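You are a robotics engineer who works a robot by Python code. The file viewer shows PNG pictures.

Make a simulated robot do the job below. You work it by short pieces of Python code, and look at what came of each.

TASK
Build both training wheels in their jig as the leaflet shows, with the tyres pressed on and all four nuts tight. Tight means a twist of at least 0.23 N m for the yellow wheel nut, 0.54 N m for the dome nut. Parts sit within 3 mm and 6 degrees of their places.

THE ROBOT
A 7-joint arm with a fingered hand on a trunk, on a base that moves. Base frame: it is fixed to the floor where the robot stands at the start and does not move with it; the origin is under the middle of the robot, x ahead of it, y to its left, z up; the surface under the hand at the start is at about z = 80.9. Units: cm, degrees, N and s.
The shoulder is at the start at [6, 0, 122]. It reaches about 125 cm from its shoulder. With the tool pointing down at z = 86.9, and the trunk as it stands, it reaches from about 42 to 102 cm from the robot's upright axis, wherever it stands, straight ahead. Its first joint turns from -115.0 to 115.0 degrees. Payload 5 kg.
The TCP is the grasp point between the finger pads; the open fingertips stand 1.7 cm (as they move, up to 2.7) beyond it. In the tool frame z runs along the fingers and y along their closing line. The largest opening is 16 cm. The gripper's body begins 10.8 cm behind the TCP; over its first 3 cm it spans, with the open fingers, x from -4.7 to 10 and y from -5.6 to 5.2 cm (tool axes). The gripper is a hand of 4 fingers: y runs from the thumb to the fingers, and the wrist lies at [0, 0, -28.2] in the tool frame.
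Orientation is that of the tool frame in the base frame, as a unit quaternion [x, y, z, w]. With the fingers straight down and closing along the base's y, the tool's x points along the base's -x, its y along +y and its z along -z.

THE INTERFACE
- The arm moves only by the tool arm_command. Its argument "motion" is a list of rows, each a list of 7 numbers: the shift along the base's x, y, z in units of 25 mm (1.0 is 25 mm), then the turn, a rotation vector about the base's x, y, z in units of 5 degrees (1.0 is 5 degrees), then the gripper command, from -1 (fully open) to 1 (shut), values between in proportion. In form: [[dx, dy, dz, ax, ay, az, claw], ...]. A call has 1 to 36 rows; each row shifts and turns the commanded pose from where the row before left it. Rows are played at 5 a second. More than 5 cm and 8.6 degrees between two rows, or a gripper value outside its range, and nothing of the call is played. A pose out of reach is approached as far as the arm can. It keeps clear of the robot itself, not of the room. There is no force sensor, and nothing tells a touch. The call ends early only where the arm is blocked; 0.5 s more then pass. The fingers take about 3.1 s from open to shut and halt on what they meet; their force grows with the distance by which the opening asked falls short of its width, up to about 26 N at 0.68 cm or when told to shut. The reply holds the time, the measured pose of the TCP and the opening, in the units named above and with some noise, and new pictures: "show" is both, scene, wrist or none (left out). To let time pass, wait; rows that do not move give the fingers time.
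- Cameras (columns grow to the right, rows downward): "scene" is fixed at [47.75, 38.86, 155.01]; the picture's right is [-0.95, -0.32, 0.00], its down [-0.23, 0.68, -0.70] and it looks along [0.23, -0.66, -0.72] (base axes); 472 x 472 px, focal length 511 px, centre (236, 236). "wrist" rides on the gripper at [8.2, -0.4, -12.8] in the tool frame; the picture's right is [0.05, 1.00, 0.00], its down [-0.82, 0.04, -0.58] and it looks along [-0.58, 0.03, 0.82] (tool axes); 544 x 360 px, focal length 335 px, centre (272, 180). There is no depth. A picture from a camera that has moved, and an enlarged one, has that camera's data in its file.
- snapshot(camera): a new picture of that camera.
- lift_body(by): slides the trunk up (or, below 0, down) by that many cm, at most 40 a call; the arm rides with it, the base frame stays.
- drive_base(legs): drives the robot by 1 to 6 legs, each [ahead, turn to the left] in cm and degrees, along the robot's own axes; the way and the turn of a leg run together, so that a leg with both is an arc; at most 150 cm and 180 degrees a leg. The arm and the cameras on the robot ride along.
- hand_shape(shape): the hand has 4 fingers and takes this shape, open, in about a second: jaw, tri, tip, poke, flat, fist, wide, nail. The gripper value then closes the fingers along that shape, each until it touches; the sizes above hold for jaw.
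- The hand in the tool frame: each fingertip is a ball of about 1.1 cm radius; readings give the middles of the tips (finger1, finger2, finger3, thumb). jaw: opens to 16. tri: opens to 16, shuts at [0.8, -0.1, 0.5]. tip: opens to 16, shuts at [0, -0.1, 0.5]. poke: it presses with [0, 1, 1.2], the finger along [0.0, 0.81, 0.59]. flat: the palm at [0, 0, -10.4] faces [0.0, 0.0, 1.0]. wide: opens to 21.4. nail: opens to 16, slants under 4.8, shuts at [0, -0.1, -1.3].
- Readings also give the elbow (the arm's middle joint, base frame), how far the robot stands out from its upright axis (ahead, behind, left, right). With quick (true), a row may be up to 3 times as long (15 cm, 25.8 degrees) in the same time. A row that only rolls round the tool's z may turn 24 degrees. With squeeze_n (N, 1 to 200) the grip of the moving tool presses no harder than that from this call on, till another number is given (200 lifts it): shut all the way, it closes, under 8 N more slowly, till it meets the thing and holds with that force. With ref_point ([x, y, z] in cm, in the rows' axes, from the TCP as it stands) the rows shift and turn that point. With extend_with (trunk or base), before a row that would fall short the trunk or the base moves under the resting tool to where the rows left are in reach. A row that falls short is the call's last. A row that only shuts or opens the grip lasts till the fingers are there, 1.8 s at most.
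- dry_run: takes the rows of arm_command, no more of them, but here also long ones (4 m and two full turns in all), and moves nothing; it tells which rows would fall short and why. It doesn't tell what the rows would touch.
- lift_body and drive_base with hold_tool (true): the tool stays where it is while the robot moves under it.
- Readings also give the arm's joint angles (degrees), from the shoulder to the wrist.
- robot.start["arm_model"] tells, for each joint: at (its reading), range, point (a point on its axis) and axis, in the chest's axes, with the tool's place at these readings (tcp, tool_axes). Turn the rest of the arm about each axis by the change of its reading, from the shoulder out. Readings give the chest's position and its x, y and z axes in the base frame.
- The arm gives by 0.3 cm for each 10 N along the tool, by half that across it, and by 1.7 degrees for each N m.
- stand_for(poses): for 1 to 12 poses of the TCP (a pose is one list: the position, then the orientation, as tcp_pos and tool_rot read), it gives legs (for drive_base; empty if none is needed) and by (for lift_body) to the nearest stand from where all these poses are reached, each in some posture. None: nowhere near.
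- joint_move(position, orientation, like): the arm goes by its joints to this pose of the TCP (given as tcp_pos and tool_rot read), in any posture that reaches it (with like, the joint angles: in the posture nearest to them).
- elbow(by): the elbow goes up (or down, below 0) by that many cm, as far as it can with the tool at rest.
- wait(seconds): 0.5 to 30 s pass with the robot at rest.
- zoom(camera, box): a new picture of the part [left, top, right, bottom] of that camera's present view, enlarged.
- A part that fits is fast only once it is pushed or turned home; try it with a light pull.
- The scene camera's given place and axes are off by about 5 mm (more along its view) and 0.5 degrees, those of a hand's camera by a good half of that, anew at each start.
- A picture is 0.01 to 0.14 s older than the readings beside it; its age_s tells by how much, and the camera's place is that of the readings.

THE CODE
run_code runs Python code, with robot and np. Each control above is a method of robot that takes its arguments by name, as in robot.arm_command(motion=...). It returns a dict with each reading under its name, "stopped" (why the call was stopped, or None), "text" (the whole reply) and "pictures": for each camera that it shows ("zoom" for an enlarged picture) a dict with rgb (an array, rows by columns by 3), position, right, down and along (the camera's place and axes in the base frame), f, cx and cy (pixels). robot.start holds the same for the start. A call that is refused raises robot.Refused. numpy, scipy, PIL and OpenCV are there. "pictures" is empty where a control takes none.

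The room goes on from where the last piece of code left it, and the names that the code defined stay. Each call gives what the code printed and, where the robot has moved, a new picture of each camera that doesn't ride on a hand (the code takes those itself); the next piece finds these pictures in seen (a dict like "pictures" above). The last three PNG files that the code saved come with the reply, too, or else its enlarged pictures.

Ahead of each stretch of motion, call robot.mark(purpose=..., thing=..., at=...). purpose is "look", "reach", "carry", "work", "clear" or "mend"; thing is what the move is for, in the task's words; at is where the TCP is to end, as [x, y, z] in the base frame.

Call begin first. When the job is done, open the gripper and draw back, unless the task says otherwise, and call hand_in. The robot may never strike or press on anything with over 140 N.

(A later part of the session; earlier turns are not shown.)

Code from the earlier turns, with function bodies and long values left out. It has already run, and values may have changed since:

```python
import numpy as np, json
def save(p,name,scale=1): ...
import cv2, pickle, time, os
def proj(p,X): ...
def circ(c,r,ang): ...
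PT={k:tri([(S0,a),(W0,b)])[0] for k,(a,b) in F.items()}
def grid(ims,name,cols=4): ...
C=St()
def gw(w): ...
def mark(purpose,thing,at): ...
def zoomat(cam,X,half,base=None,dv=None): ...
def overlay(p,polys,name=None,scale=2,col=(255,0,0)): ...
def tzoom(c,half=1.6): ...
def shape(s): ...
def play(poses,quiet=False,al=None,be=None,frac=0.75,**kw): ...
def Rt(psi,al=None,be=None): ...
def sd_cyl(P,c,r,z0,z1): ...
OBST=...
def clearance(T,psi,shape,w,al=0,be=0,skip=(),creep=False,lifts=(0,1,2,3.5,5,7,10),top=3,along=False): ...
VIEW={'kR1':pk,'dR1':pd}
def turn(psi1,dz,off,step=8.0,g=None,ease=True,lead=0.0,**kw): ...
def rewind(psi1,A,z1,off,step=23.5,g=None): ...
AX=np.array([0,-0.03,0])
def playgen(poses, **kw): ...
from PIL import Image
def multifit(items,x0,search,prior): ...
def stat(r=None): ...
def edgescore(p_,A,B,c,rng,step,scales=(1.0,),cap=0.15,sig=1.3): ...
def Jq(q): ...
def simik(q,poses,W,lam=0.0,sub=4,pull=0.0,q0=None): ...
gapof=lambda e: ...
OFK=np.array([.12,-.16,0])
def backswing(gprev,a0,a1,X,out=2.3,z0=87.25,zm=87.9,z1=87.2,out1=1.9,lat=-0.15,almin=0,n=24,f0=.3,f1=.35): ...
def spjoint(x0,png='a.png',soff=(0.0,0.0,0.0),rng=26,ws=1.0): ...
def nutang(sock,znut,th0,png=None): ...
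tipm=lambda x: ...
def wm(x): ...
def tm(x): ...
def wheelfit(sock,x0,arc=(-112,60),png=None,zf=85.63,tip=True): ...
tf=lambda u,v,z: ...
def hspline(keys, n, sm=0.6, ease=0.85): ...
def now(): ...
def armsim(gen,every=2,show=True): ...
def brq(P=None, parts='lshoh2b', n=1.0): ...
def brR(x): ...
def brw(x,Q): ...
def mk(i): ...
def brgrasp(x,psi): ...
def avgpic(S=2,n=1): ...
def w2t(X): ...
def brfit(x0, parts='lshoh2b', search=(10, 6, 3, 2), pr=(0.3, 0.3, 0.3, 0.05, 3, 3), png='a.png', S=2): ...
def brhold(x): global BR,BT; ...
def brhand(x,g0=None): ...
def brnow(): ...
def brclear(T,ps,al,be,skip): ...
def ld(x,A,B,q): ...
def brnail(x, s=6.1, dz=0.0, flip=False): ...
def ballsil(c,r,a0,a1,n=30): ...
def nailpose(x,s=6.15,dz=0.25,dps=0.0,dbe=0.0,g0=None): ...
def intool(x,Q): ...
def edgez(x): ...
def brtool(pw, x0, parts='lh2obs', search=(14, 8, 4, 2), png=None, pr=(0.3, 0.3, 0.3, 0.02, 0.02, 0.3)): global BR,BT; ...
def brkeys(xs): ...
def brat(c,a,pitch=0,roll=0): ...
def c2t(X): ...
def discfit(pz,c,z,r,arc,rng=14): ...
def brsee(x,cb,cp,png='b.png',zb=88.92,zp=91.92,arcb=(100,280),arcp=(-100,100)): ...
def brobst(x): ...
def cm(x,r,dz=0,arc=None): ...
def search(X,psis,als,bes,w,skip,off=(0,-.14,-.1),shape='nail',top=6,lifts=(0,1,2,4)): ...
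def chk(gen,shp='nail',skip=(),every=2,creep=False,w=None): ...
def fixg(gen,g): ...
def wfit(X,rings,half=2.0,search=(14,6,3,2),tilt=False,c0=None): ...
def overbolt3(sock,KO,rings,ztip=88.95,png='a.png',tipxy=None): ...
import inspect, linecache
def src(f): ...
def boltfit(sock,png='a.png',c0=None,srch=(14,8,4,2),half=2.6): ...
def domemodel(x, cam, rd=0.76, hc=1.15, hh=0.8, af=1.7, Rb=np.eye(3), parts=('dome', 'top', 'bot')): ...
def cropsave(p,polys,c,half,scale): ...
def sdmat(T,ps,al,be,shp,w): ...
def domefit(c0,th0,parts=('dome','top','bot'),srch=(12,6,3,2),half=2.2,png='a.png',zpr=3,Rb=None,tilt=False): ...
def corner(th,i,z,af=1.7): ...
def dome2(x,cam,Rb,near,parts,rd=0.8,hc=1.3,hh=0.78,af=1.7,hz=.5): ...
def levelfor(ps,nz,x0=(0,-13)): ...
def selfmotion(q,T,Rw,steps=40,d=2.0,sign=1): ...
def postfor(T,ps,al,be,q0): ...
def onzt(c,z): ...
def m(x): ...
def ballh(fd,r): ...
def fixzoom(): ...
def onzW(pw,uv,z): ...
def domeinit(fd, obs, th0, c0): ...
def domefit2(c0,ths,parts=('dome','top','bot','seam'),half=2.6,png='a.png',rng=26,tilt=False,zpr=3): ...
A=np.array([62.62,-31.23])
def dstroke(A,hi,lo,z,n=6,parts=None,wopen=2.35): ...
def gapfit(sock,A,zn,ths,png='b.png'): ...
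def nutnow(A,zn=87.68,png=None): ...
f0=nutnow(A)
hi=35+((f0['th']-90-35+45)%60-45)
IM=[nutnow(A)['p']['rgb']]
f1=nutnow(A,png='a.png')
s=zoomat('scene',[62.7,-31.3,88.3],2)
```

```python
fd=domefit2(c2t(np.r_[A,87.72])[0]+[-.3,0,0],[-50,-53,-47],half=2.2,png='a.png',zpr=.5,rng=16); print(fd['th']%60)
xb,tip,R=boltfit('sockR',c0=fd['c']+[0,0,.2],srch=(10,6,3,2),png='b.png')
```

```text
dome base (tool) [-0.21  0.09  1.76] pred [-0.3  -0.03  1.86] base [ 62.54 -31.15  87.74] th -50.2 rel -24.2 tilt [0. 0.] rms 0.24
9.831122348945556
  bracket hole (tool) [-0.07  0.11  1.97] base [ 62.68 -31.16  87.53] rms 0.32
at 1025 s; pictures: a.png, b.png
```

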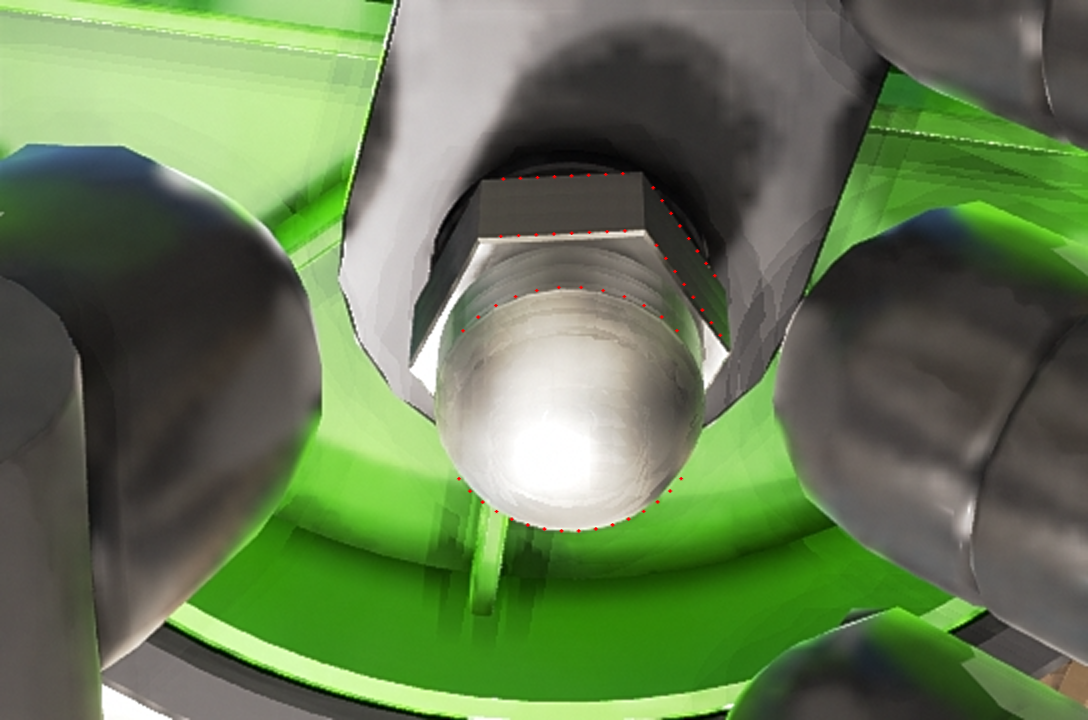

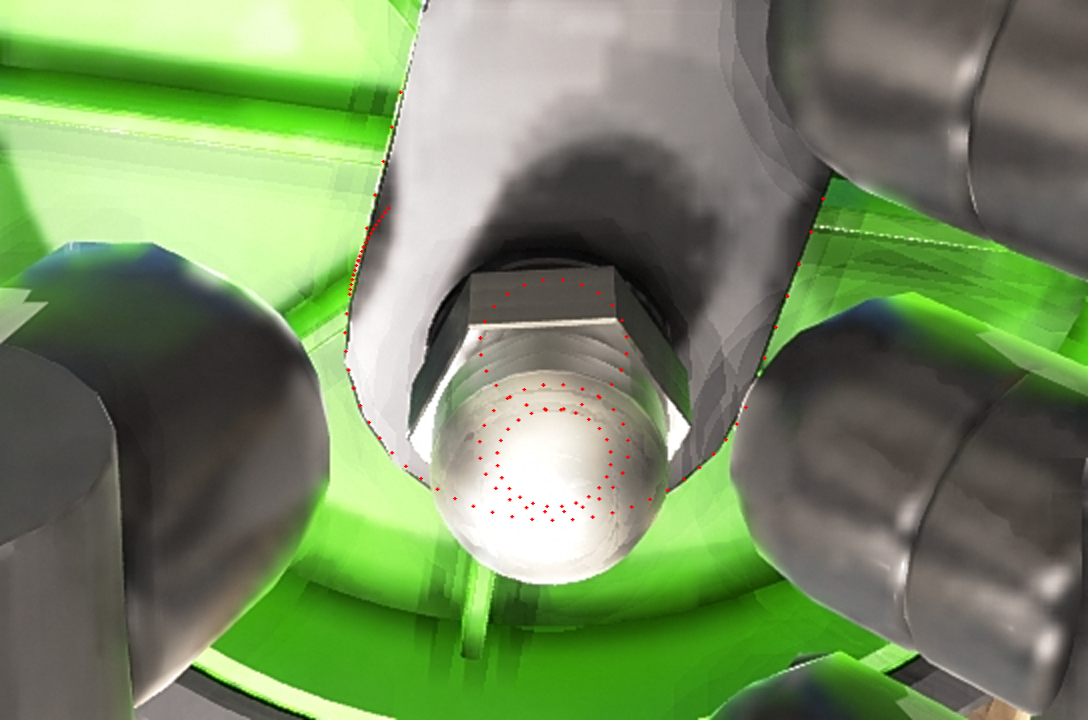

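```python
A2=A+(Rt(C.psi)@np.array([-.15,.12,0]))[:2]; print(A2)
rewind(-197,A2,89.55,AX); r=play([(C.p.copy(),C.psi,1.0)],squeeze_n=8); IM=[nutnow(A2)['p']['rgb']]
r=turn(-197-45,0,AX,step=15); f1=nutnow(A2); IM.append(f1['p']['rgb']); grid(IM,'a.png',2)
```

```text
[ 62.479 -31.36 ]
t=1026.3 cmd=[ 62.47  -31.389  89.55 ] psi=-197.0 err=[-0.02  -0.101  0.02 ] dpsi=0.09 tilt=[ 0.11 -0.02] w=2.58 j=[3.0, 49.7, -35.0, 105.9, 44.4, 39.0, 42.4] 
t=1027.6 cmd=[ 62.47  -31.389  89.55 ] psi=-197.0 err=[-0.04  -0.101  0.02 ] dpsi=0.32 tilt=[ 0.11 -0.02] w=0.88 j=[3.1, 49.7, -35.0, 105.9, 44.3, 39.0, 42.3] 
   psi -197.0 nut flats 10.3 rel -2.7 tool [-0.09 -0.05  1.72]
t=1028.9 cmd=[ 62.452 -31.374  89.55 ] psi=-242.0 err=[-0.012  0.144  0.14 ] dpsi=-0.26 tilt=[ 0.04 -0.16] w=0.74 j=[-2.9, 53.3, -43.6, 106.1, 53.5, 43.7, 81.3] 
   psi -242.0 nut flats 5.0 rel -23.0 tool [-0.04  0.15  1.89]
at 1029 s; pictures: scene, a.png
```

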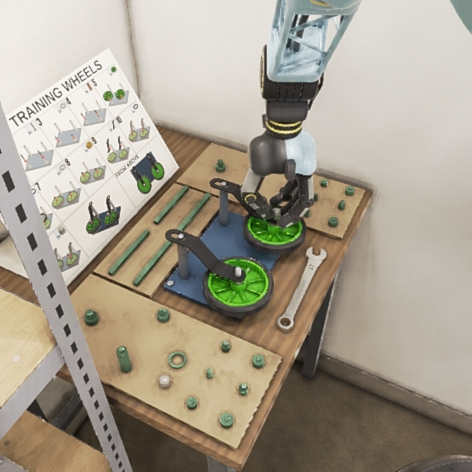

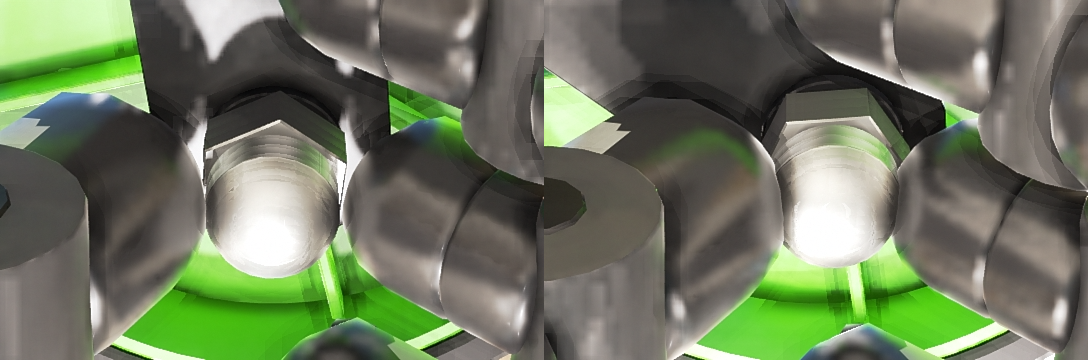

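```python
FLR=5.0; OBST['dR']=lambda P:sd_cyl(P,PT['sockR'],.98,87,89.6)
pw,Cp,(tp_,R_)=VIEW['left2']; W=np.array([70.38,4.54,80.9]); x0=np.r_[R_.T@(W-tp_),13]
cl=R_@(pw['position']-x0[:3]); az=np.degrees(np.arctan2(cl[1],cl[0])); near=[i for i in range(6) if np.cos(np.radians(13+60*i-az))>0.3]
m=lambda x:dome2(x,pw['position'],R_.T,near,('dome','top','bot','seam'))
x,rms=multifit([(pw,m)],x0,(5,3,2),lambda x:np.r_[(x[:3]-x0[:3])*.3,(R_@(x[:3]-x0[:3]))[2]*100,(x[3]-x0[3])*.03]); DL=(tp_+R_@x[:3])[:2]; print(DL,x[3],rms)
for ps in (-40,-30,-17,-5,10,43):
    T=np.r_[DL,82.1]-Rt(ps,0,0)@np.array([0,-.1,-1.25]); print(ps,clearance(T,ps,'nail',2.7,0,0,skip=('dL','kL'),lifts=(0,1,3,6,10),top=5,creep=True))
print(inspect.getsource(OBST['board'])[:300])
```

```text
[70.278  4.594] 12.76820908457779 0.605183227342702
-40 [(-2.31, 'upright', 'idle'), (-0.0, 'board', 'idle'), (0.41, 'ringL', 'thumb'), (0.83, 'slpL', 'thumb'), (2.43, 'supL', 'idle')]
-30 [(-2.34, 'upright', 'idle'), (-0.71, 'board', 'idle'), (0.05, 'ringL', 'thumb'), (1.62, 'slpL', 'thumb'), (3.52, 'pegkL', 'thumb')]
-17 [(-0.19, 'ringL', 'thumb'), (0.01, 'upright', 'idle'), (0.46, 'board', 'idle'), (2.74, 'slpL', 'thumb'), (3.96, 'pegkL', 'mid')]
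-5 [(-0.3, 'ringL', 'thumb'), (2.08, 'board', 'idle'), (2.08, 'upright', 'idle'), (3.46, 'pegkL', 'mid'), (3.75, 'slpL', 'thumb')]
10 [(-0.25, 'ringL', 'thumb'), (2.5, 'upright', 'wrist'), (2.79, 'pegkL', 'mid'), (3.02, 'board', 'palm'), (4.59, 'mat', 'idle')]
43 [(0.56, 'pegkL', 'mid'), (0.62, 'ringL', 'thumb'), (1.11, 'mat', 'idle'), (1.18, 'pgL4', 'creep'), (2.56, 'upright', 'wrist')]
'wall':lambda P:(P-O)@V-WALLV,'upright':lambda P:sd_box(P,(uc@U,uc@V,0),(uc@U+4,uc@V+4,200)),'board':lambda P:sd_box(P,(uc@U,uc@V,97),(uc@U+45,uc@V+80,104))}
at 1029 s; pictures: none, as the robot has not moved
```

```python
g=gw(2.7); p0=C.p.copy(); ps=41; Td=np.r_[DL,82.1]-Rt(ps,0,0)@np.array([0,-.1,-1.25]); P1=p0+[0,1,6]
keys=[(P1,C.psi,0,0,g),(np.array([63.5,-18,96.]),-90,0,0,g),(np.array([66.5,-4,94.5]),30,0,0,g),(Td+[-.5,-1,8],ps,0,0,g),(Td+[0,0,3.2],ps,0,0,g)]
gen=fixg(hspline(keys,24,sm=2.0),g); sv=(C.p,); C.p=P1; armsim(gen); C.p=sv[0]
for k,(T,ps_,_,_,_) in enumerate(gen): print(T.round(1),round(ps_),clearance(T,ps_,'nail',max(2.7,16-k*1.0),0,0,lifts=(0,),top=2))
```

```text
max step 3.4 cm 19.7 deg | min gap 46.0 min elbow z 151 end j [   7.   50.   15.  105.  -24.   28. -107.] min|j6| 28
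[ 62.5 -30.1  95.6] -238 [(6.85, 'bkR', 'thumb'), (7.41, 'bkL', 'thumb')]
[ 62.5 -29.6  95.6] -232 [(6.82, 'bkL', 'thumb'), (7.29, 'posts', 'thumb')]
[ 62.6 -28.9  95.6] -224 [(6.54, 'bkL', 'thumb'), (7.29, 'posts', 'thumb')]
[ 62.7 -28.   95.6] -213 [(7.04, 'bkL', 'thumb'), (7.27, 'dR', 'mid')]
[ 62.7 -27.   95.7] -200 [(6.56, 'dR', 'mid'), (7.06, 'wheelR', 'mid')]
[ 62.8 -25.8  95.7] -185 [(6.24, 'dR', 'mid'), (6.74, 'wheelR', 'mid')]
[ 63.  -24.5  95.8] -169 [(5.71, 'bkR', 'idle'), (6.31, 'dR', 'mid')]
[ 63.1 -23.1  95.8] -152 [(4.25, 'posts', 'idle'), (4.78, 'bkR', 'idle')]
[ 63.2 -21.6  95.9] -134 [(4.86, 'posts', 'idle'), (4.95, 'bkR', 'idle')]
[ 63.3 -20.   95.9] -115 [(5.5, 'posts', 'idle'), (5.71, 'bkR', 'idle')]
[ 63.5 -18.4  96. ] -96 [(4.22, 'posts', 'idle'), (4.94, 'bkL', 'idle')]
[ 63.9 -16.4  95.8] -76 [(4.07, 'posts', 'idle'), (4.78, 'bkL', 'idle')]
[ 64.3 -14.1  95.6] -56 [(6.98, 'bkL', 'idle'), (6.99, 'posts', 'idle')]
[ 64.8 -11.8  95.3] -37 [(6.51, 'wheelL', 'thumb'), (8.1, 'bkL', 'thumb')]
[65.3 -9.6 95.1] -18 [(6.55, 'wheelL', 'thumb'), (8.0, 'bkL', 'thumb')]
[65.8 -7.5 94.9] 0 [(7.01, 'wheelL', 'thumb'), (8.4, 'bkL', 'thumb')]
[66.2 -5.5 94.6] 17 [(7.94, 'wheelL', 'thumb'), (8.04, 'bkL', 'thumb')]
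[66.9 -3.2 93.8] 30 [(8.42, 'bkL', 'thumb'), (9.02, 'wheelL', 'thumb')]
[67.9 -0.6 92. ] 35 [(7.92, 'upright', 'wrist'), (9.02, 'wheelL', 'thumb')]
[68.9  1.8 90.1] 38 [(5.48, 'upright', 'wrist'), (7.23, 'board', 'palm')]
[69.6  3.4 88.3] 40 [(3.87, 'upright', 'wrist'), (5.28, 'supL', 'thumb')]
[69.9  4.1 86.4] 41 [(3.12, 'upright', 'wrist'), (3.82, 'supL', 'thumb')]
[70.1  4.5 84.9] 41 [(2.56, 'dL', 'mid'), (2.74, 'upright', 'wrist')]
[70.2  4.7 84. ] 41 [(1.81, 'dL', 'thumb'), (2.55, 'upright', 'wrist')]
at 1029 s; pictures: none, as the robot has not moved
```

```python
mark('clear','dome nut',P1); g_=gw(2.7); r=playgen([(p0,C.psi,0,0,g_)]+fixg(hspline([now(),(p0+[0,0,3],C.psi,0,0,g_),(P1,C.psi,0,0,g_)],5),g_))
fR=domefit2(c2t([62.55,-31.3,87.72])[0],np.arange(-60,0,5),half=2.2,png='b.png',zpr=.5); FLR=fR['th']%60; print(FLR)
mark('reach','dome nut',Td); shape('nail')
try: r=playgen(gen)
except robot.Refused as e:
    print(e); gen=fixg(hspline(keys,36,sm=2.0,ease=.3),g); armsim(gen)
stat(); print(C.last['fingertips'])
if C.p[1]>0: fd=domefit2(c2t(np.r_[DL,80.9])[0],[7,13,19],half=2.6)
```

```text
t=1031.5 cmd=[ 62.452 -30.374  95.55 ] psi=-242.0 err=[ 0.038 -0.156 -0.12 ] dpsi=0.15 tilt=[ 0.04 -0.16] w=2.78 j=[-6.7, 49.1, -48.2, 107.0, 49.9, 47.6, 83.8] 
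  dome base (tool) [0.64 0.42 7.89] pred [0.86 0.35 7.83] base [ 62.61 -31.14  87.62] th -53.8 rel -21.8 tilt [0. 0.] rms 0.25
6.242324413935663
row 4 steps farther than a row can; nothing moved
  max step 2.1 cm 10.6 deg | min gap 46.1 min elbow z 151 end j [   7.   50.   14.  105.  -24.   28. -107.] min|j6| 28
  elbow [45.76, 1.62, 152.4] wall gap 56.8 chest [0.09, 0.01, 122.18] out [72.2, 31.0, 35.0, 40.5]
[[2.96, 11.79, -0.95], [-0.01, 8.9, 0.68], [-2.98, 12.02, -1.18], [0.03, -8.86, 0.61]]
at 1032 s; pictures: scene, b.png
```

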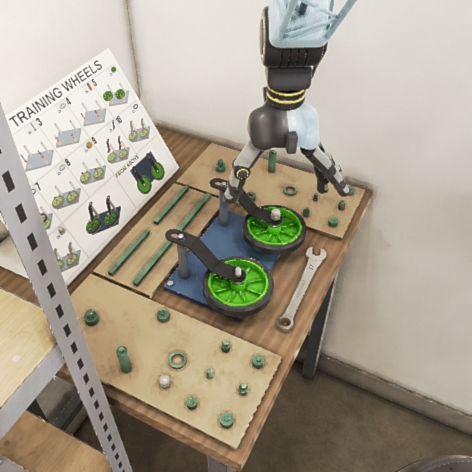

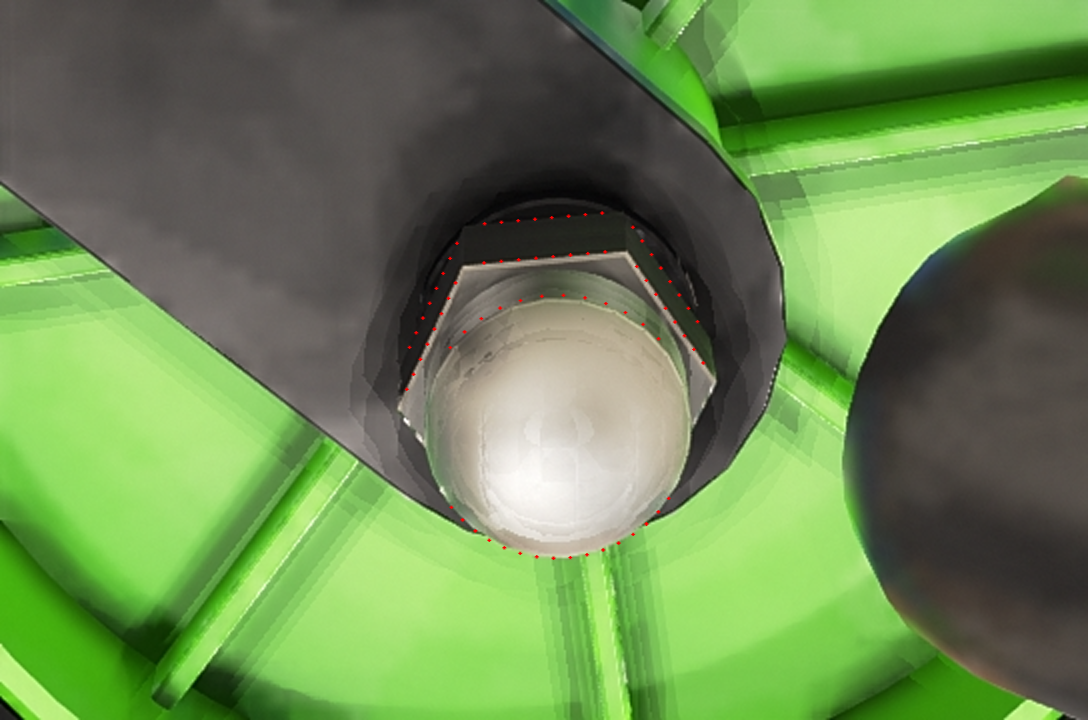

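```python
gen=fixg(hspline(keys,26,sm=2.0),g); armsim(gen); r=playgen(gen,quick=True); stat(); print(r['fingertips'])
fd=domefit2(c2t(np.r_[DL,80.9])[0],[7,13,19],half=2.6,zpr=1)
```

```text
max step 3.1 cm 18.2 deg | min gap 46.1 min elbow z 151 end j [   7.   50.   14.  105.  -24.   28. -108.] min|j6| 28
t=1038.1 cmd=[70.213  4.669 84.05 ] psi=41.0 err=[-0.013 -0.019 -0.08 ] dpsi=0.22 tilt=[0.03 0.25] w=2.72 j=[7.6, 49.9, 15.0, 105.3, -24.8, 28.2, -106.6] 
  elbow [46.58, -4.21, 150.89] wall gap 51.1 chest [0.02, -0.04, 122.06] out [77.3, 31.0, 35.0, 35.0]
[[3.05, 11.9, -0.97], [0.02, 2.36, -1.08], [-3.01, 12.54, -1.49], [-0.08, -2.56, -1.44]]
  dome base (tool) [-0.12 -0.13  3.35] pred [-0.   -0.1   3.15] base [70.43  4.67 80.66] th 17.4 rel 6.4 tilt [0. 0.] rms 0.21
at 1038 s; pictures: scene, a.png
```

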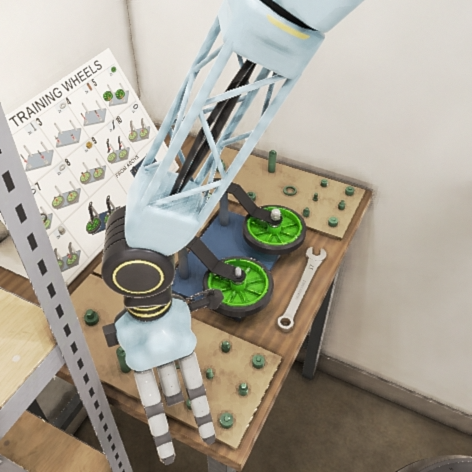

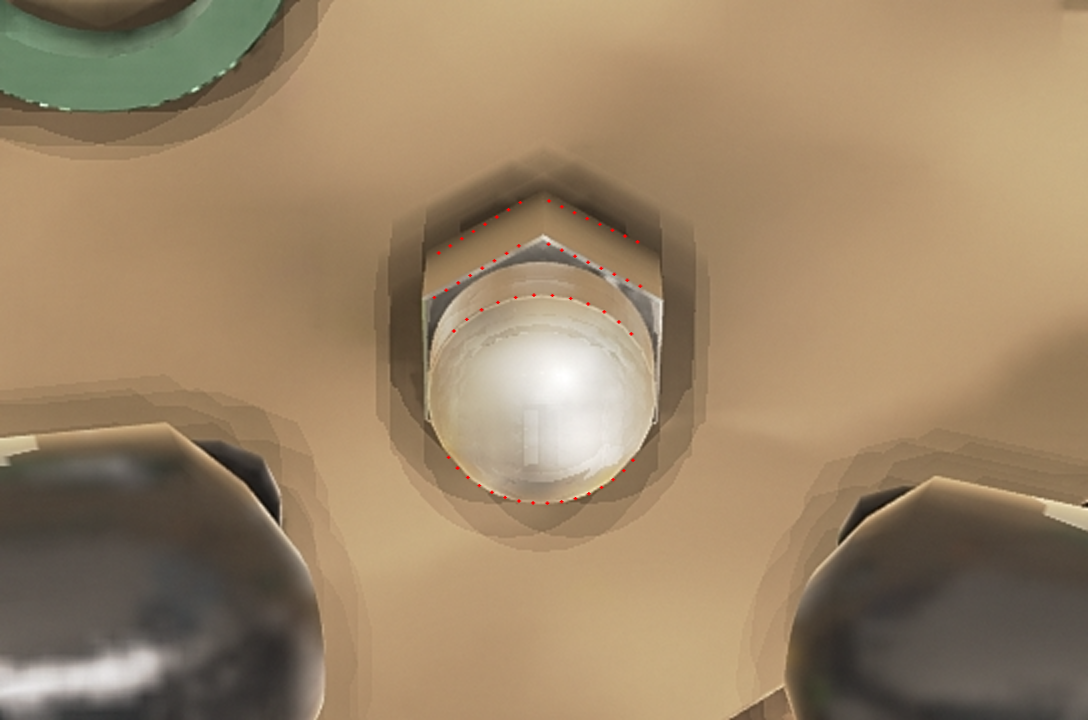

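```python
g=gw(2.3); T=np.r_[C.p[:2],80.8]; gen=fixg(hspline([now(),(T,43,0,0,g)],6),g); r=playgen(gen); print(r['fingertips'])
fd=domefit2(np.array([-.02,-.13,0.0]),[10,13,16],half=2.2,zpr=1)
def ballh2(fd,r):
    tips=np.array(r['fingertips']); h=[float((fd['Rb'].T@(tips[i]-fd['c']))[2]) for i in (1,3)]; mid=fd['Rb'].T@((tips[1]+tips[3])/2-fd['c']); xh=fd['Rb'].T@np.array([1,0,0.]); xh[2]=0; xh/=np.linalg.norm(xh)
    print('  ball heights',np.round(h,2),'balls ahead of axis (tool x)',round(float(mid@xh),2))
ballh2(fd,r)
```

```text
t=1039.9 cmd=[70.213  4.669 80.8  ] psi=43.0 err=[ 0.027 -0.019 -0.04 ] dpsi=-0.18 tilt=[ 0.19 -0.17] w=2.23 j=[6.4, 52.8, 13.3, 104.7, -25.1, 25.3, -108.1] 
[[2.96, 12.52, -1.47], [-0.02, 2.24, -1.18], [-3.01, 12.54, -1.49], [-0.05, -2.43, -1.36]]
  dome base (tool) [ 0.03 -0.17 -0.09] pred [-0.02 -0.13  0.  ] base [70.51  4.62 80.92] th 13.2 rel 0.2 tilt [0. 0.] rms 0.22
  ball heights [1.09 1.27] balls ahead of axis (tool x) -0.06
at 1040 s; pictures: scene, a.png
```

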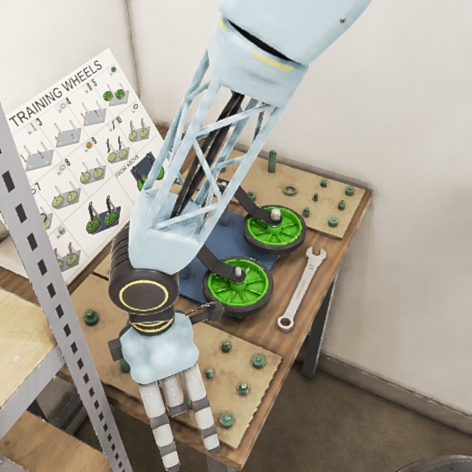

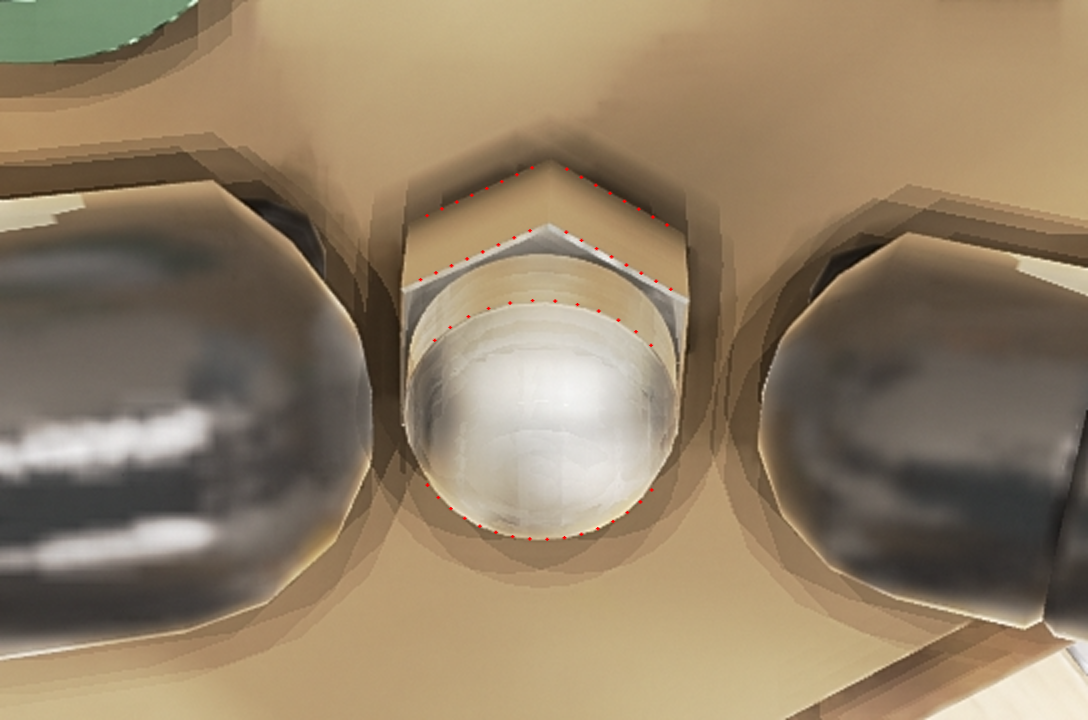

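```python
a=(C.psi,0,0); T=C.p+[0,0,-.22]+Rt(C.psi)@np.array([.04,-.06,0])
r=playgen([(T,*a,C.g),(T,*a,1.0),(T,*a,1.0)],squeeze_n=3.5); print(r['fingertips'])
fd=domefit2(fd['c']-[0,0,.1],[10,13,16],half=2.2,zpr=1,tilt=True,png=None); ballh2(fd,r); IM=[tzoom([0,-.1,-.9],1.7)['rgb']]
mark('carry','dome nut',[64.85,-15.4,88.3])
r=playgen([(T+[0,0,.35],*a,1.0),(T+[0,0,.8],*a,1.0)]); print(r['fingertips'])
fd=domefit2(fd['c'],[10,13,16],half=2.2,zpr=1,tilt=True); ballh2(fd,r); IM.append(tzoom([0,-.1,-.9],1.7)['rgb'])
Image.fromarray(np.hstack([cv2.resize(i[:,60:480],None,fx=1.8,fy=1.8) for i in IM])).save('c.png')
```

```text
t=1041.0 cmd=[70.224  4.598 80.58 ] psi=43.0 err=[-0.044  0.112  0.12 ] dpsi=-0.18 tilt=[ 0.08 -0.21] w=1.49 j=[6.3, 52.9, 13.3, 104.6, -25.2, 25.2, -108.0] 
[[3.09, 12.24, -1.28], [0.01, 1.71, -1.19], [-3.02, 12.27, -1.2], [-0.02, -1.98, -1.61]]
  dome base (tool) [ 0.02 -0.05 -0.1 ] pred [ 0.03 -0.17 -0.19] base [70.4   4.71 80.79] th 13.0 rel -0.0 tilt [-0.1  0.8] rms 0.16
  ball heights [1.09 1.52] balls ahead of axis (tool x) 0.0
t=1042.6 cmd=[70.224  4.598 81.38 ] psi=43.0 err=[ 0.076 -0.028  0.09 ] dpsi=-0.18 tilt=[ 0.19 -0.17] w=1.31 j=[6.8, 52.2, 13.7, 104.7, -25.0, 25.9, -108.3] 
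[[2.98, 10.94, -0.23], [0.03, 1.63, -1.2], [-2.91, 10.82, -0.26], [-0.01, -2.0, -1.41]]
  dome base (tool) [ 0.03 -0.09 -0.1 ] pred [ 0.02 -0.05 -0.1 ] base [70.61  4.53 81.52] th 13.4 rel 0.4 tilt [1.6 0.5] rms 0.08
  ball heights [1.15 1.25] balls ahead of axis (tool x) -0.0
at 1043 s; pictures: scene, a.png, c.png
```

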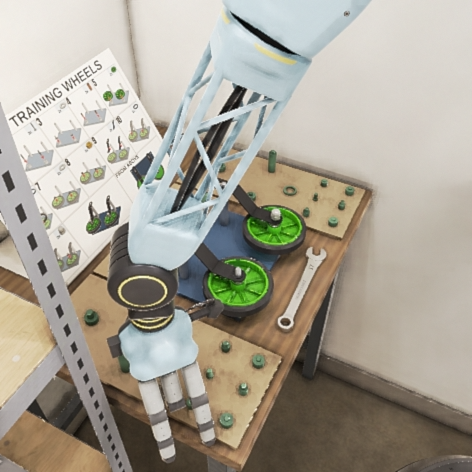

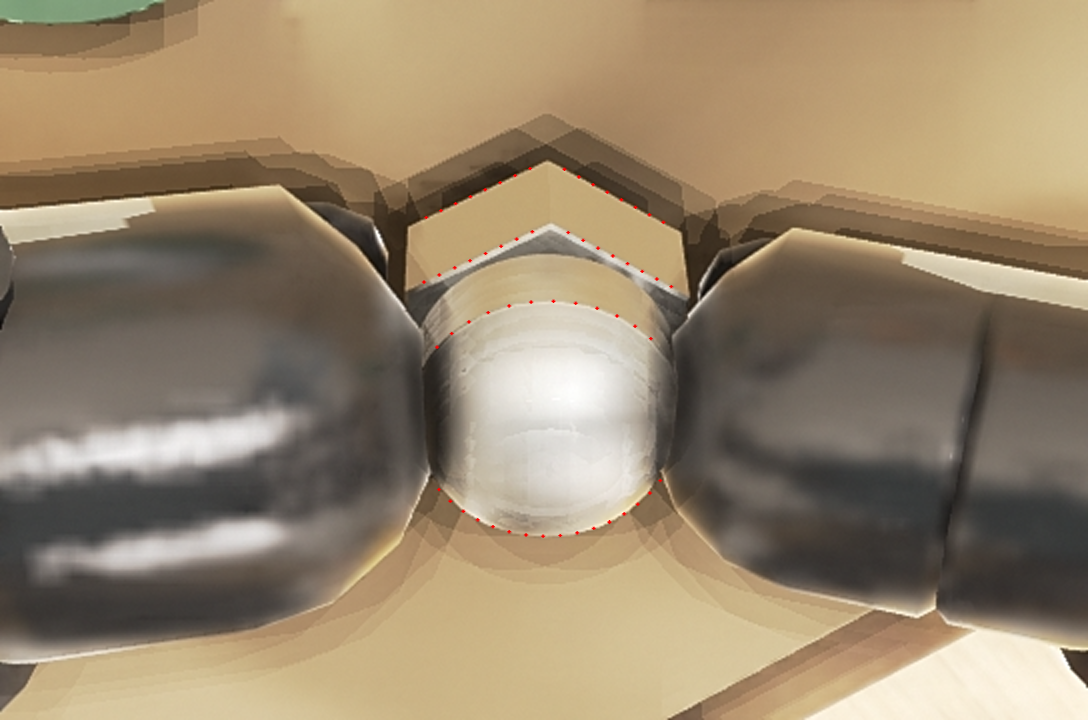

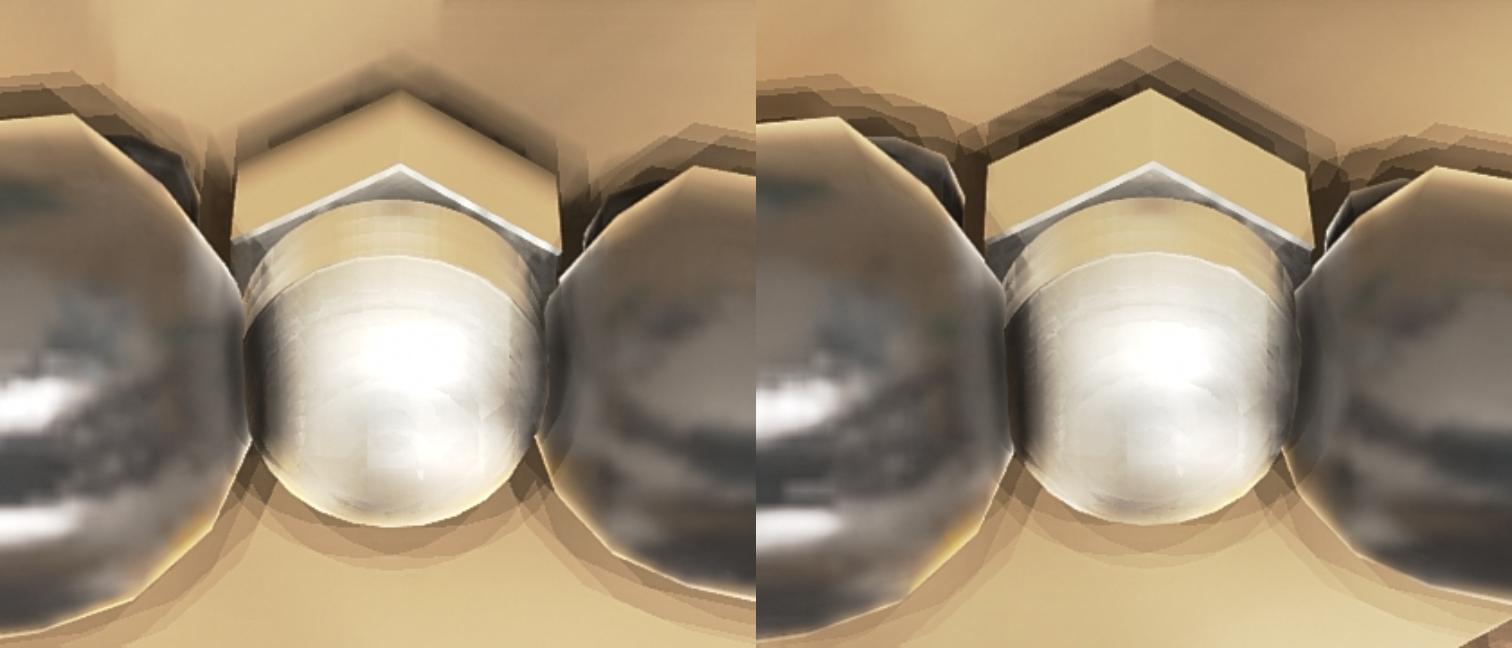

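```python
DO=fd['c'].copy(); ps=43; al,be=-1.2,-0.3; ALc=np.array([64.84,-15.40]); Tb=np.r_[ALc,89.7]-Rt(ps,al,be)@DO; p0=C.p.copy()
keys=[now(),(p0+[-.5,-1,5],ps,0,0,1),(np.array([67.5,-4,91.5]),ps,al,be,1),(Tb+[.6,2.5,2.0],ps,al,be,1),(Tb+[0,0,1.0],ps,al,be,1),(Tb,ps,al,be,1)]
gen=fixg(hspline(keys,18,sm=1.2),1.0); chk(gen,'nail',creep=True,w=1.5,skip=('dL','kL'),every=2); print(clearance(Tb-[0,0,1.6],ps,'nail',1.5,al,be,creep=True,lifts=(0,),top=4))
r=playgen(gen); stat(); print(r['fingertips'])
fd=domefit2(DO,[10,13,16],half=2.2,zpr=1,tilt=True,png='b.png'); ballh2(fd,r)
xb,tip,R=boltfit('sockL',c0=c2t([64.92,-15.45,87.5])[0],srch=(12,8,4,2)); print('tip - nut',R@(tip-fd['c']))
```

```text
max step 2.1 cm 0.3 deg | min gap 37.0 min elbow z 150 end j [  30.   43.   19.  111.  -24.   30. -128.] min|j6| 26
[70.1  4.4 82.6] 43 0 0 [   7.   51.   14.  105.  -25.   27. -109.] 51.3 [(0.92, 'pgL4', 'creep'), (1.57, 'pegkL', 'mid')]
[69.8  3.8 85.1] 43 0 0 [   9.   48.   15.  106.  -24.   28. -110.] 50.5 [(1.82, 'pgL4', 'creep'), (3.42, 'upright', 'wrist')]
[69.2  1.8 87.6] 43 0 0 [  12.   46.   17.  108.  -24.   30. -112.] 48.5 [(4.01, 'pgL4', 'creep'), (5.24, 'pegkL', 'creep')]
[68.2 -1.6 89.9] 43 -1 0 [  16.   43.   18.  109.  -23.   31. -116.] 45.7 [(5.82, 'pgL3', 'creep'), (6.36, 'pegkL', 'creep')]
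[67.2 -5.3 91.5] 43 -1 0 [  21.   41.   19.  111.  -22.   32. -120.] 43.0 [(5.91, 'bkL', 'thumb'), (6.43, 'wheelL', 'thumb')]
[66.2 -9.3 91.6] 43 -1 0 [  25.   41.   20.  111.  -23.   32. -123.] 40.6 [(3.9, 'bkL', 'thumb'), (4.63, 'wheelL', 'thumb')]
[ 65.4 -12.7  91.4] 43 -1 0 [  28.   41.   20.  111.  -23.   32. -126.] 38.6 [(2.68, 'wheelL', 'thumb'), (3.7, 'bkL', 'thumb')]
[ 64.9 -14.8  90.5] 43 -1 0 [  30.   42.   19.  111.  -23.   31. -128.] 37.4 [(1.57, 'wheelL', 'thumb'), (3.16, 'bkL', 'thumb')]
[ 64.8 -15.3  89.6] 43 -1 0 [  30.   43.   19.  111.  -24.   30. -128.] 37.0 [(0.84, 'wheelL', 'thumb'), (2.3, 'bkL', 'thumb')]
[(-0.25, 'wheelL', 'thumb'), (0.71, 'bkL', 'thumb'), (4.69, 'pgL1', 'creep'), (4.81, 'socks', 'thumb')]
t=1046.6 cmd=[ 64.8   -15.314  89.599] psi=43.0 err=[ 0.13  -0.096  0.101] dpsi=-0.04 tilt=[1.22 0.97] w=1.31 j=[30.2, 43.0, 18.9, 111.0, -23.6, 30.9, -128.3] 
  elbow [38.82, -17.29, 155.61] wall gap 37.1 chest [0.04, -0.04, 122.03] out [72.0, 31.0, 35.0, 35.0]
[[2.97, 10.78, -0.35], [0.03, 1.63, -1.2], [-3.05, 10.86, -0.32], [-0.01, -2.0, -1.41]]
  dome base (tool) [ 0.04 -0.09 -0.14] pred [ 0.03 -0.09 -0.1 ] base [ 65.08 -15.42  89.82] th 13.4 rel 0.4 tilt [0.3 0. ] rms 0.05
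  ball heights [1.11 1.21] balls ahead of axis (tool x) -0.03
  bracket hole (tool) [-0.04 -0.11  2.34] base [ 65.12 -15.33  87.34] rms 0.29
tip - nut [ 0.042  0.098 -0.93 ]
at 1047 s; pictures: scene, b.png, a.png
```

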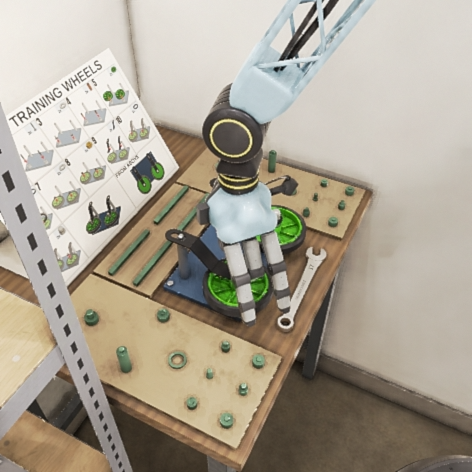

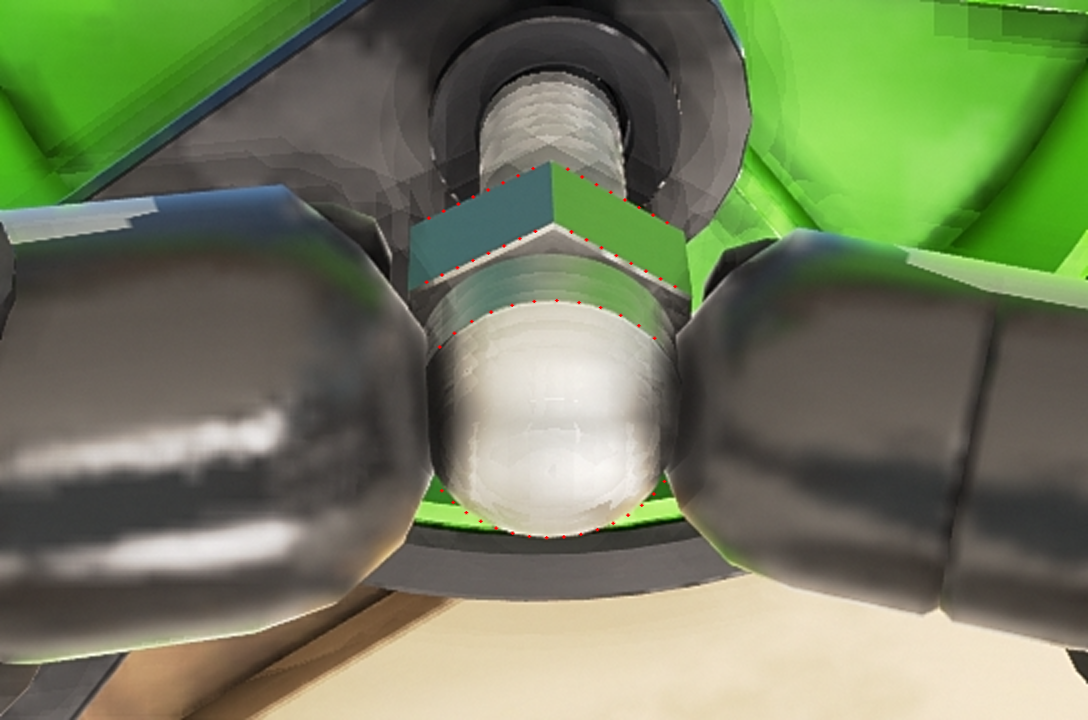

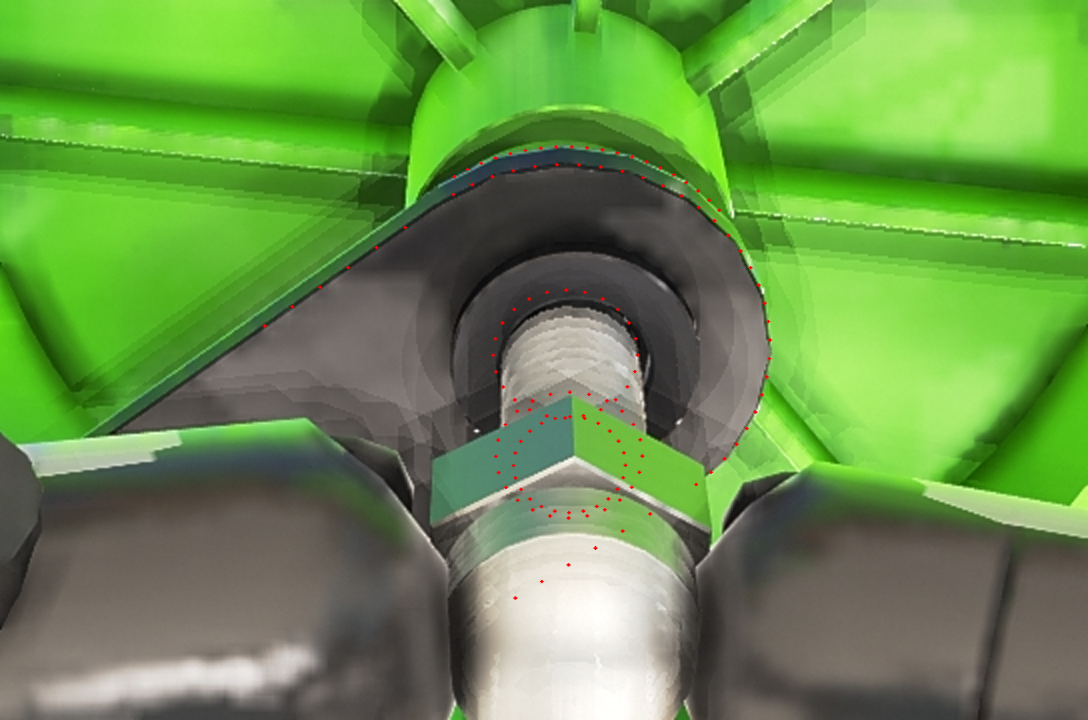

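```python
a=(C.psi,C.al,C.be); p0=C.p.copy(); xb0=xb.copy(); dd=np.array([0.02,0.03,0])
r=playgen([(p0+dd+[0,0,-dz],*a,1.0) for dz in (.3,.6,.85,1.1)])
fd=domefit2(DO,[10,13,16],half=2.2,zpr=1,tilt=True,png='b.png'); ballh2(fd,r)
xb,tip,R=boltfit('sockL',c0=xb0-[0,0,1.1],srch=(12,8,4,2),png=None); print('tip - nut',R@(tip-fd['c']))
```

```text
t=1047.6 cmd=[ 64.82  -15.284  88.499] psi=43.0 err=[ 0.12  -0.096  0.071] dpsi=0.07 tilt=[1.15 0.82] w=1.22 j=[29.7, 44.0, 18.4, 110.9, -24.0, 30.0, -127.8] 
  dome base (tool) [ 0.13 -0.05 -0.01] pred [ 0.03 -0.09 -0.1 ] base [ 65.01 -15.42  88.6 ] th 12.8 rel -0.2 tilt [-2.5  2.5] rms 0.03
  ball heights [1.2  1.53] balls ahead of axis (tool x) -0.06
  bracket hole (tool) [ 0.07 -0.08  1.16] base [ 65.06 -15.38  87.43] rms 0.23
tip - nut [0.049 0.04  0.379]
at 1048 s; pictures: scene, b.png
```

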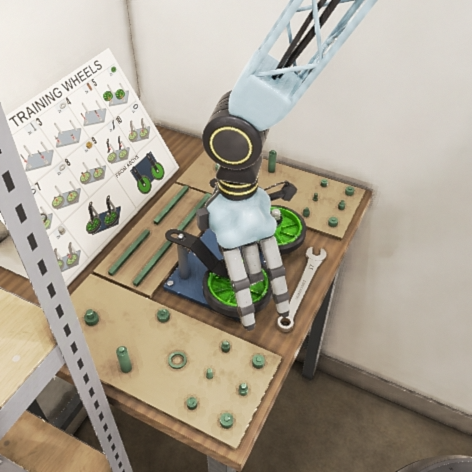

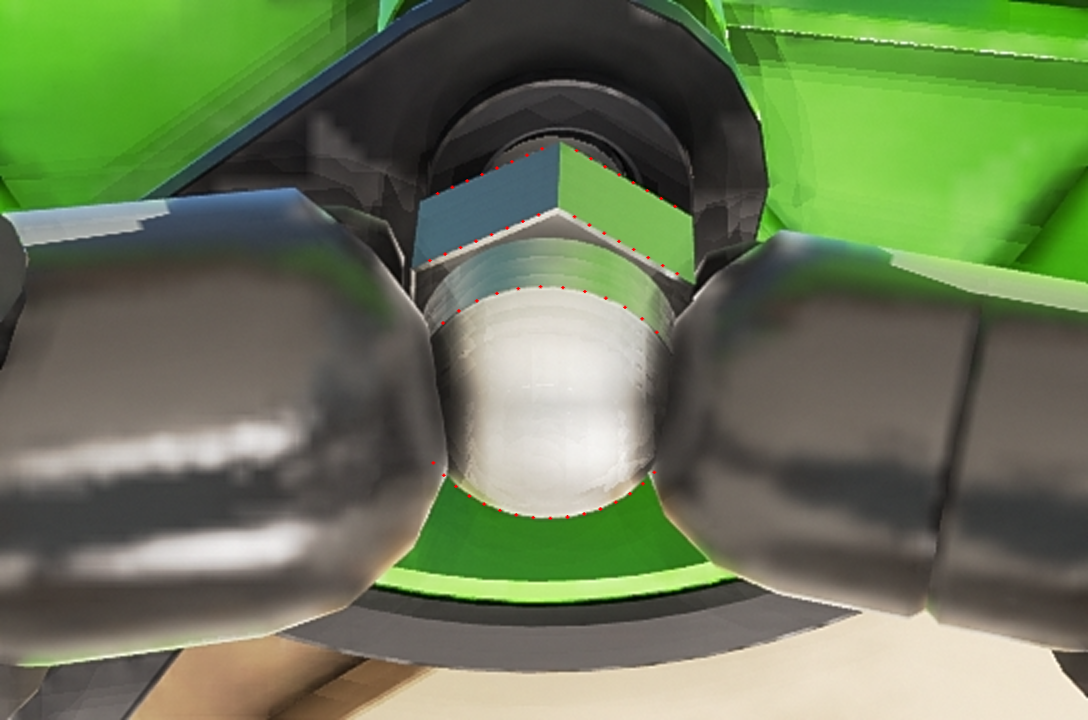

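```python
p0=C.p.copy(); xb0=xb.copy(); dd=np.array([0.03,0.03,0])
r=playgen([(p0+dd+[0,0,-dz],*a,1.0) for dz in (.25,.5)])
fd=domefit2(fd['c']-[0,0,.15],[10,13,16],half=2.2,zpr=1,tilt=True,png='b.png'); ballh2(fd,r)
xb,tip,R=boltfit('sockL',c0=xb0-[0,0,.5],srch=(12,8,4,2),png=None); print('tip - nut',R@(tip-fd['c']))
```

```text
t=1048.3 cmd=[ 64.85  -15.254  87.999] psi=43.0 err=[0.17  0.054 0.271] dpsi=0.07 tilt=[1.15 0.82] w=1.15 j=[29.5, 44.3, 18.2, 110.9, -24.2, 29.6, -127.6] 
  dome base (tool) [ 0.13 -0.1  -0.11] pred [ 0.13 -0.05 -0.16] base [ 65.01 -15.44  88.49] th 12.8 rel -0.2 tilt [-0.4  0.9] rms 0.04
  ball heights [1.23 1.43] balls ahead of axis (tool x) -0.07
  bracket hole (tool) [ 0.1  -0.14  0.84] base [ 65.05 -15.43  87.54] rms 0.29
tip - nut [0.039 0.012 0.603]
at 1048 s; pictures: scene, b.png
```

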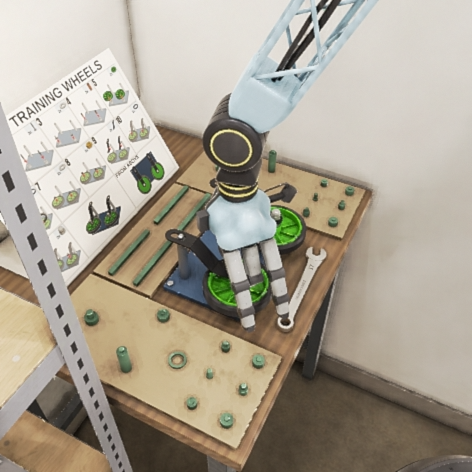

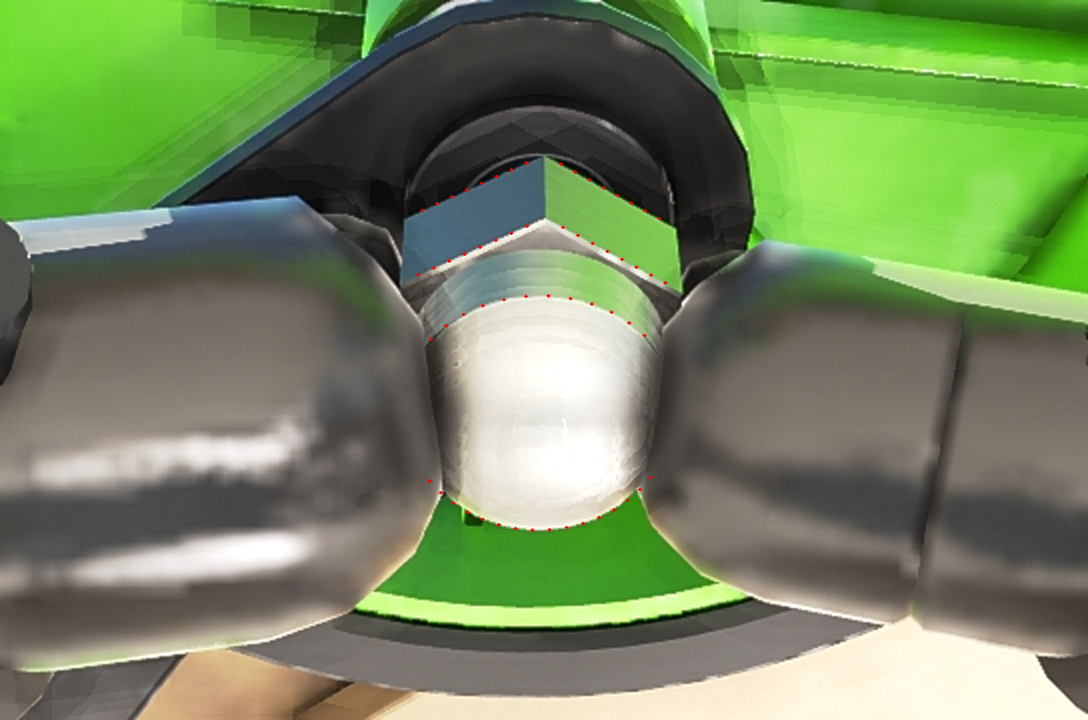

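```python
OBST['dL']=lambda P:sd_cyl(P,PT['sockL'],.98,87,90.3)
B=np.array([64.87,-15.31]); g=gw(2.6); p0=C.p.copy(); T1=np.r_[B,92.0]-Rt(43,0,0)@AX
mark('clear','dome nut',T1); r=playgen([(p0,*a,g)]+fixg(hspline([now(),(T1,43,0,0,g)],4),g))
sim=simik(np.array(r['joint angles']),[(np.r_[B,89.6]+OFK,Rt(43-d,0,0)) for d in list(range(0,361,20))+list(range(340,-41,-20))],[1]*7,sub=4)
for q,e in sim[::3]+sim[-1:]: print('  turn',q.round(0),e.round(0),gapof(e))
mark('reach','dome nut',np.r_[B,89.75]); shape('jaw'); g=gw(2.5)
r=playgen([(T1-[0,0,.1],43,0,0,g),(T1-[0,0,.2],43,0,0,g)]); print(r['fingertips'])
fd=domefit2(c2t(np.r_[B,88.35])[0],[10,13,16],half=2.6,zpr=1,tilt=True)
```

```text
t=1050.8 cmd=[ 64.85  -15.288  92.   ] psi=43.0 err=[ 0.08  -0.122  0.1  ] dpsi=0.07 tilt=[-0.06 -0.15] w=2.57 j=[29.8, 40.2, 19.0, 112.2, -23.9, 31.3, -127.2] 
  turn [  29.   42.   18.  112.  -25.   29. -127.] [ 39. -17. 156.] 37.8
  turn [ 18.  41.   4. 112.  -5.  27. -83.] [ 41. -11. 157.] 43.9
  turn [  6.  42. -11. 112.  15.  28. -41.] [ 42.  -5. 157.] 49.9
  turn [ -5.  44. -25. 112.  34.  31.   4.] [ 44.   1. 155.] 56.2
  turn [-15.  48. -38. 112.  49.  38.  52.] [ 45.   8. 153.] 62.6
  turn [-23.  54. -50. 112.  61.  45. 104.] [ 46.  13. 149.] 68.4
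  turn [-28.  60. -58. 112.  69.  52. 159.] [ 47.  18. 145.] 72.9
  turn [-23.  54. -50. 112.  61.  45. 104.] [ 46.  13. 149.] 68.5
  turn [-15.  49. -39. 112.  50.  38.  51.] [ 45.   8. 152.] 62.9
  turn [ -5.  44. -26. 112.  35.  32.   3.] [ 44.   2. 155.] 56.6
  turn [  6.  42. -11. 112.  16.  28. -42.] [ 42.  -4. 156.] 50.3
  turn [ 17.  41.   3. 112.  -4.  27. -84.] [ 41. -10. 157.] 44.3
  turn [  28.   42.   17.  112.  -24.   29. -128.] [ 39. -16. 156.] 38.2
  turn [  36.   44.   26.  112.  -36.   32. -158.] [ 38. -20. 155.] 34.0
t=1052.6 cmd=[ 64.85  -15.288  91.8  ] psi=43.0 err=[ 0.02  -0.152  0.   ] dpsi=0.07 tilt=[-0.06 -0.15] w=12.5 j=[29.8, 40.4, 18.9, 112.1, -24.0, 31.2, -127.2] 
[[2.94, 6.91, 0.63], [-0.04, 6.85, 0.6], [-2.92, 6.94, 0.62], [0.0, -7.45, 0.4]]
  dome base (tool) [ 0.04 -0.    3.62] pred [-0.   -0.03  3.45] base [ 65.11 -15.38  88.29] th 12.9 rel -0.1 tilt [0.  1.1] rms 0.12
at 1053 s; pictures: scene, a.png
```

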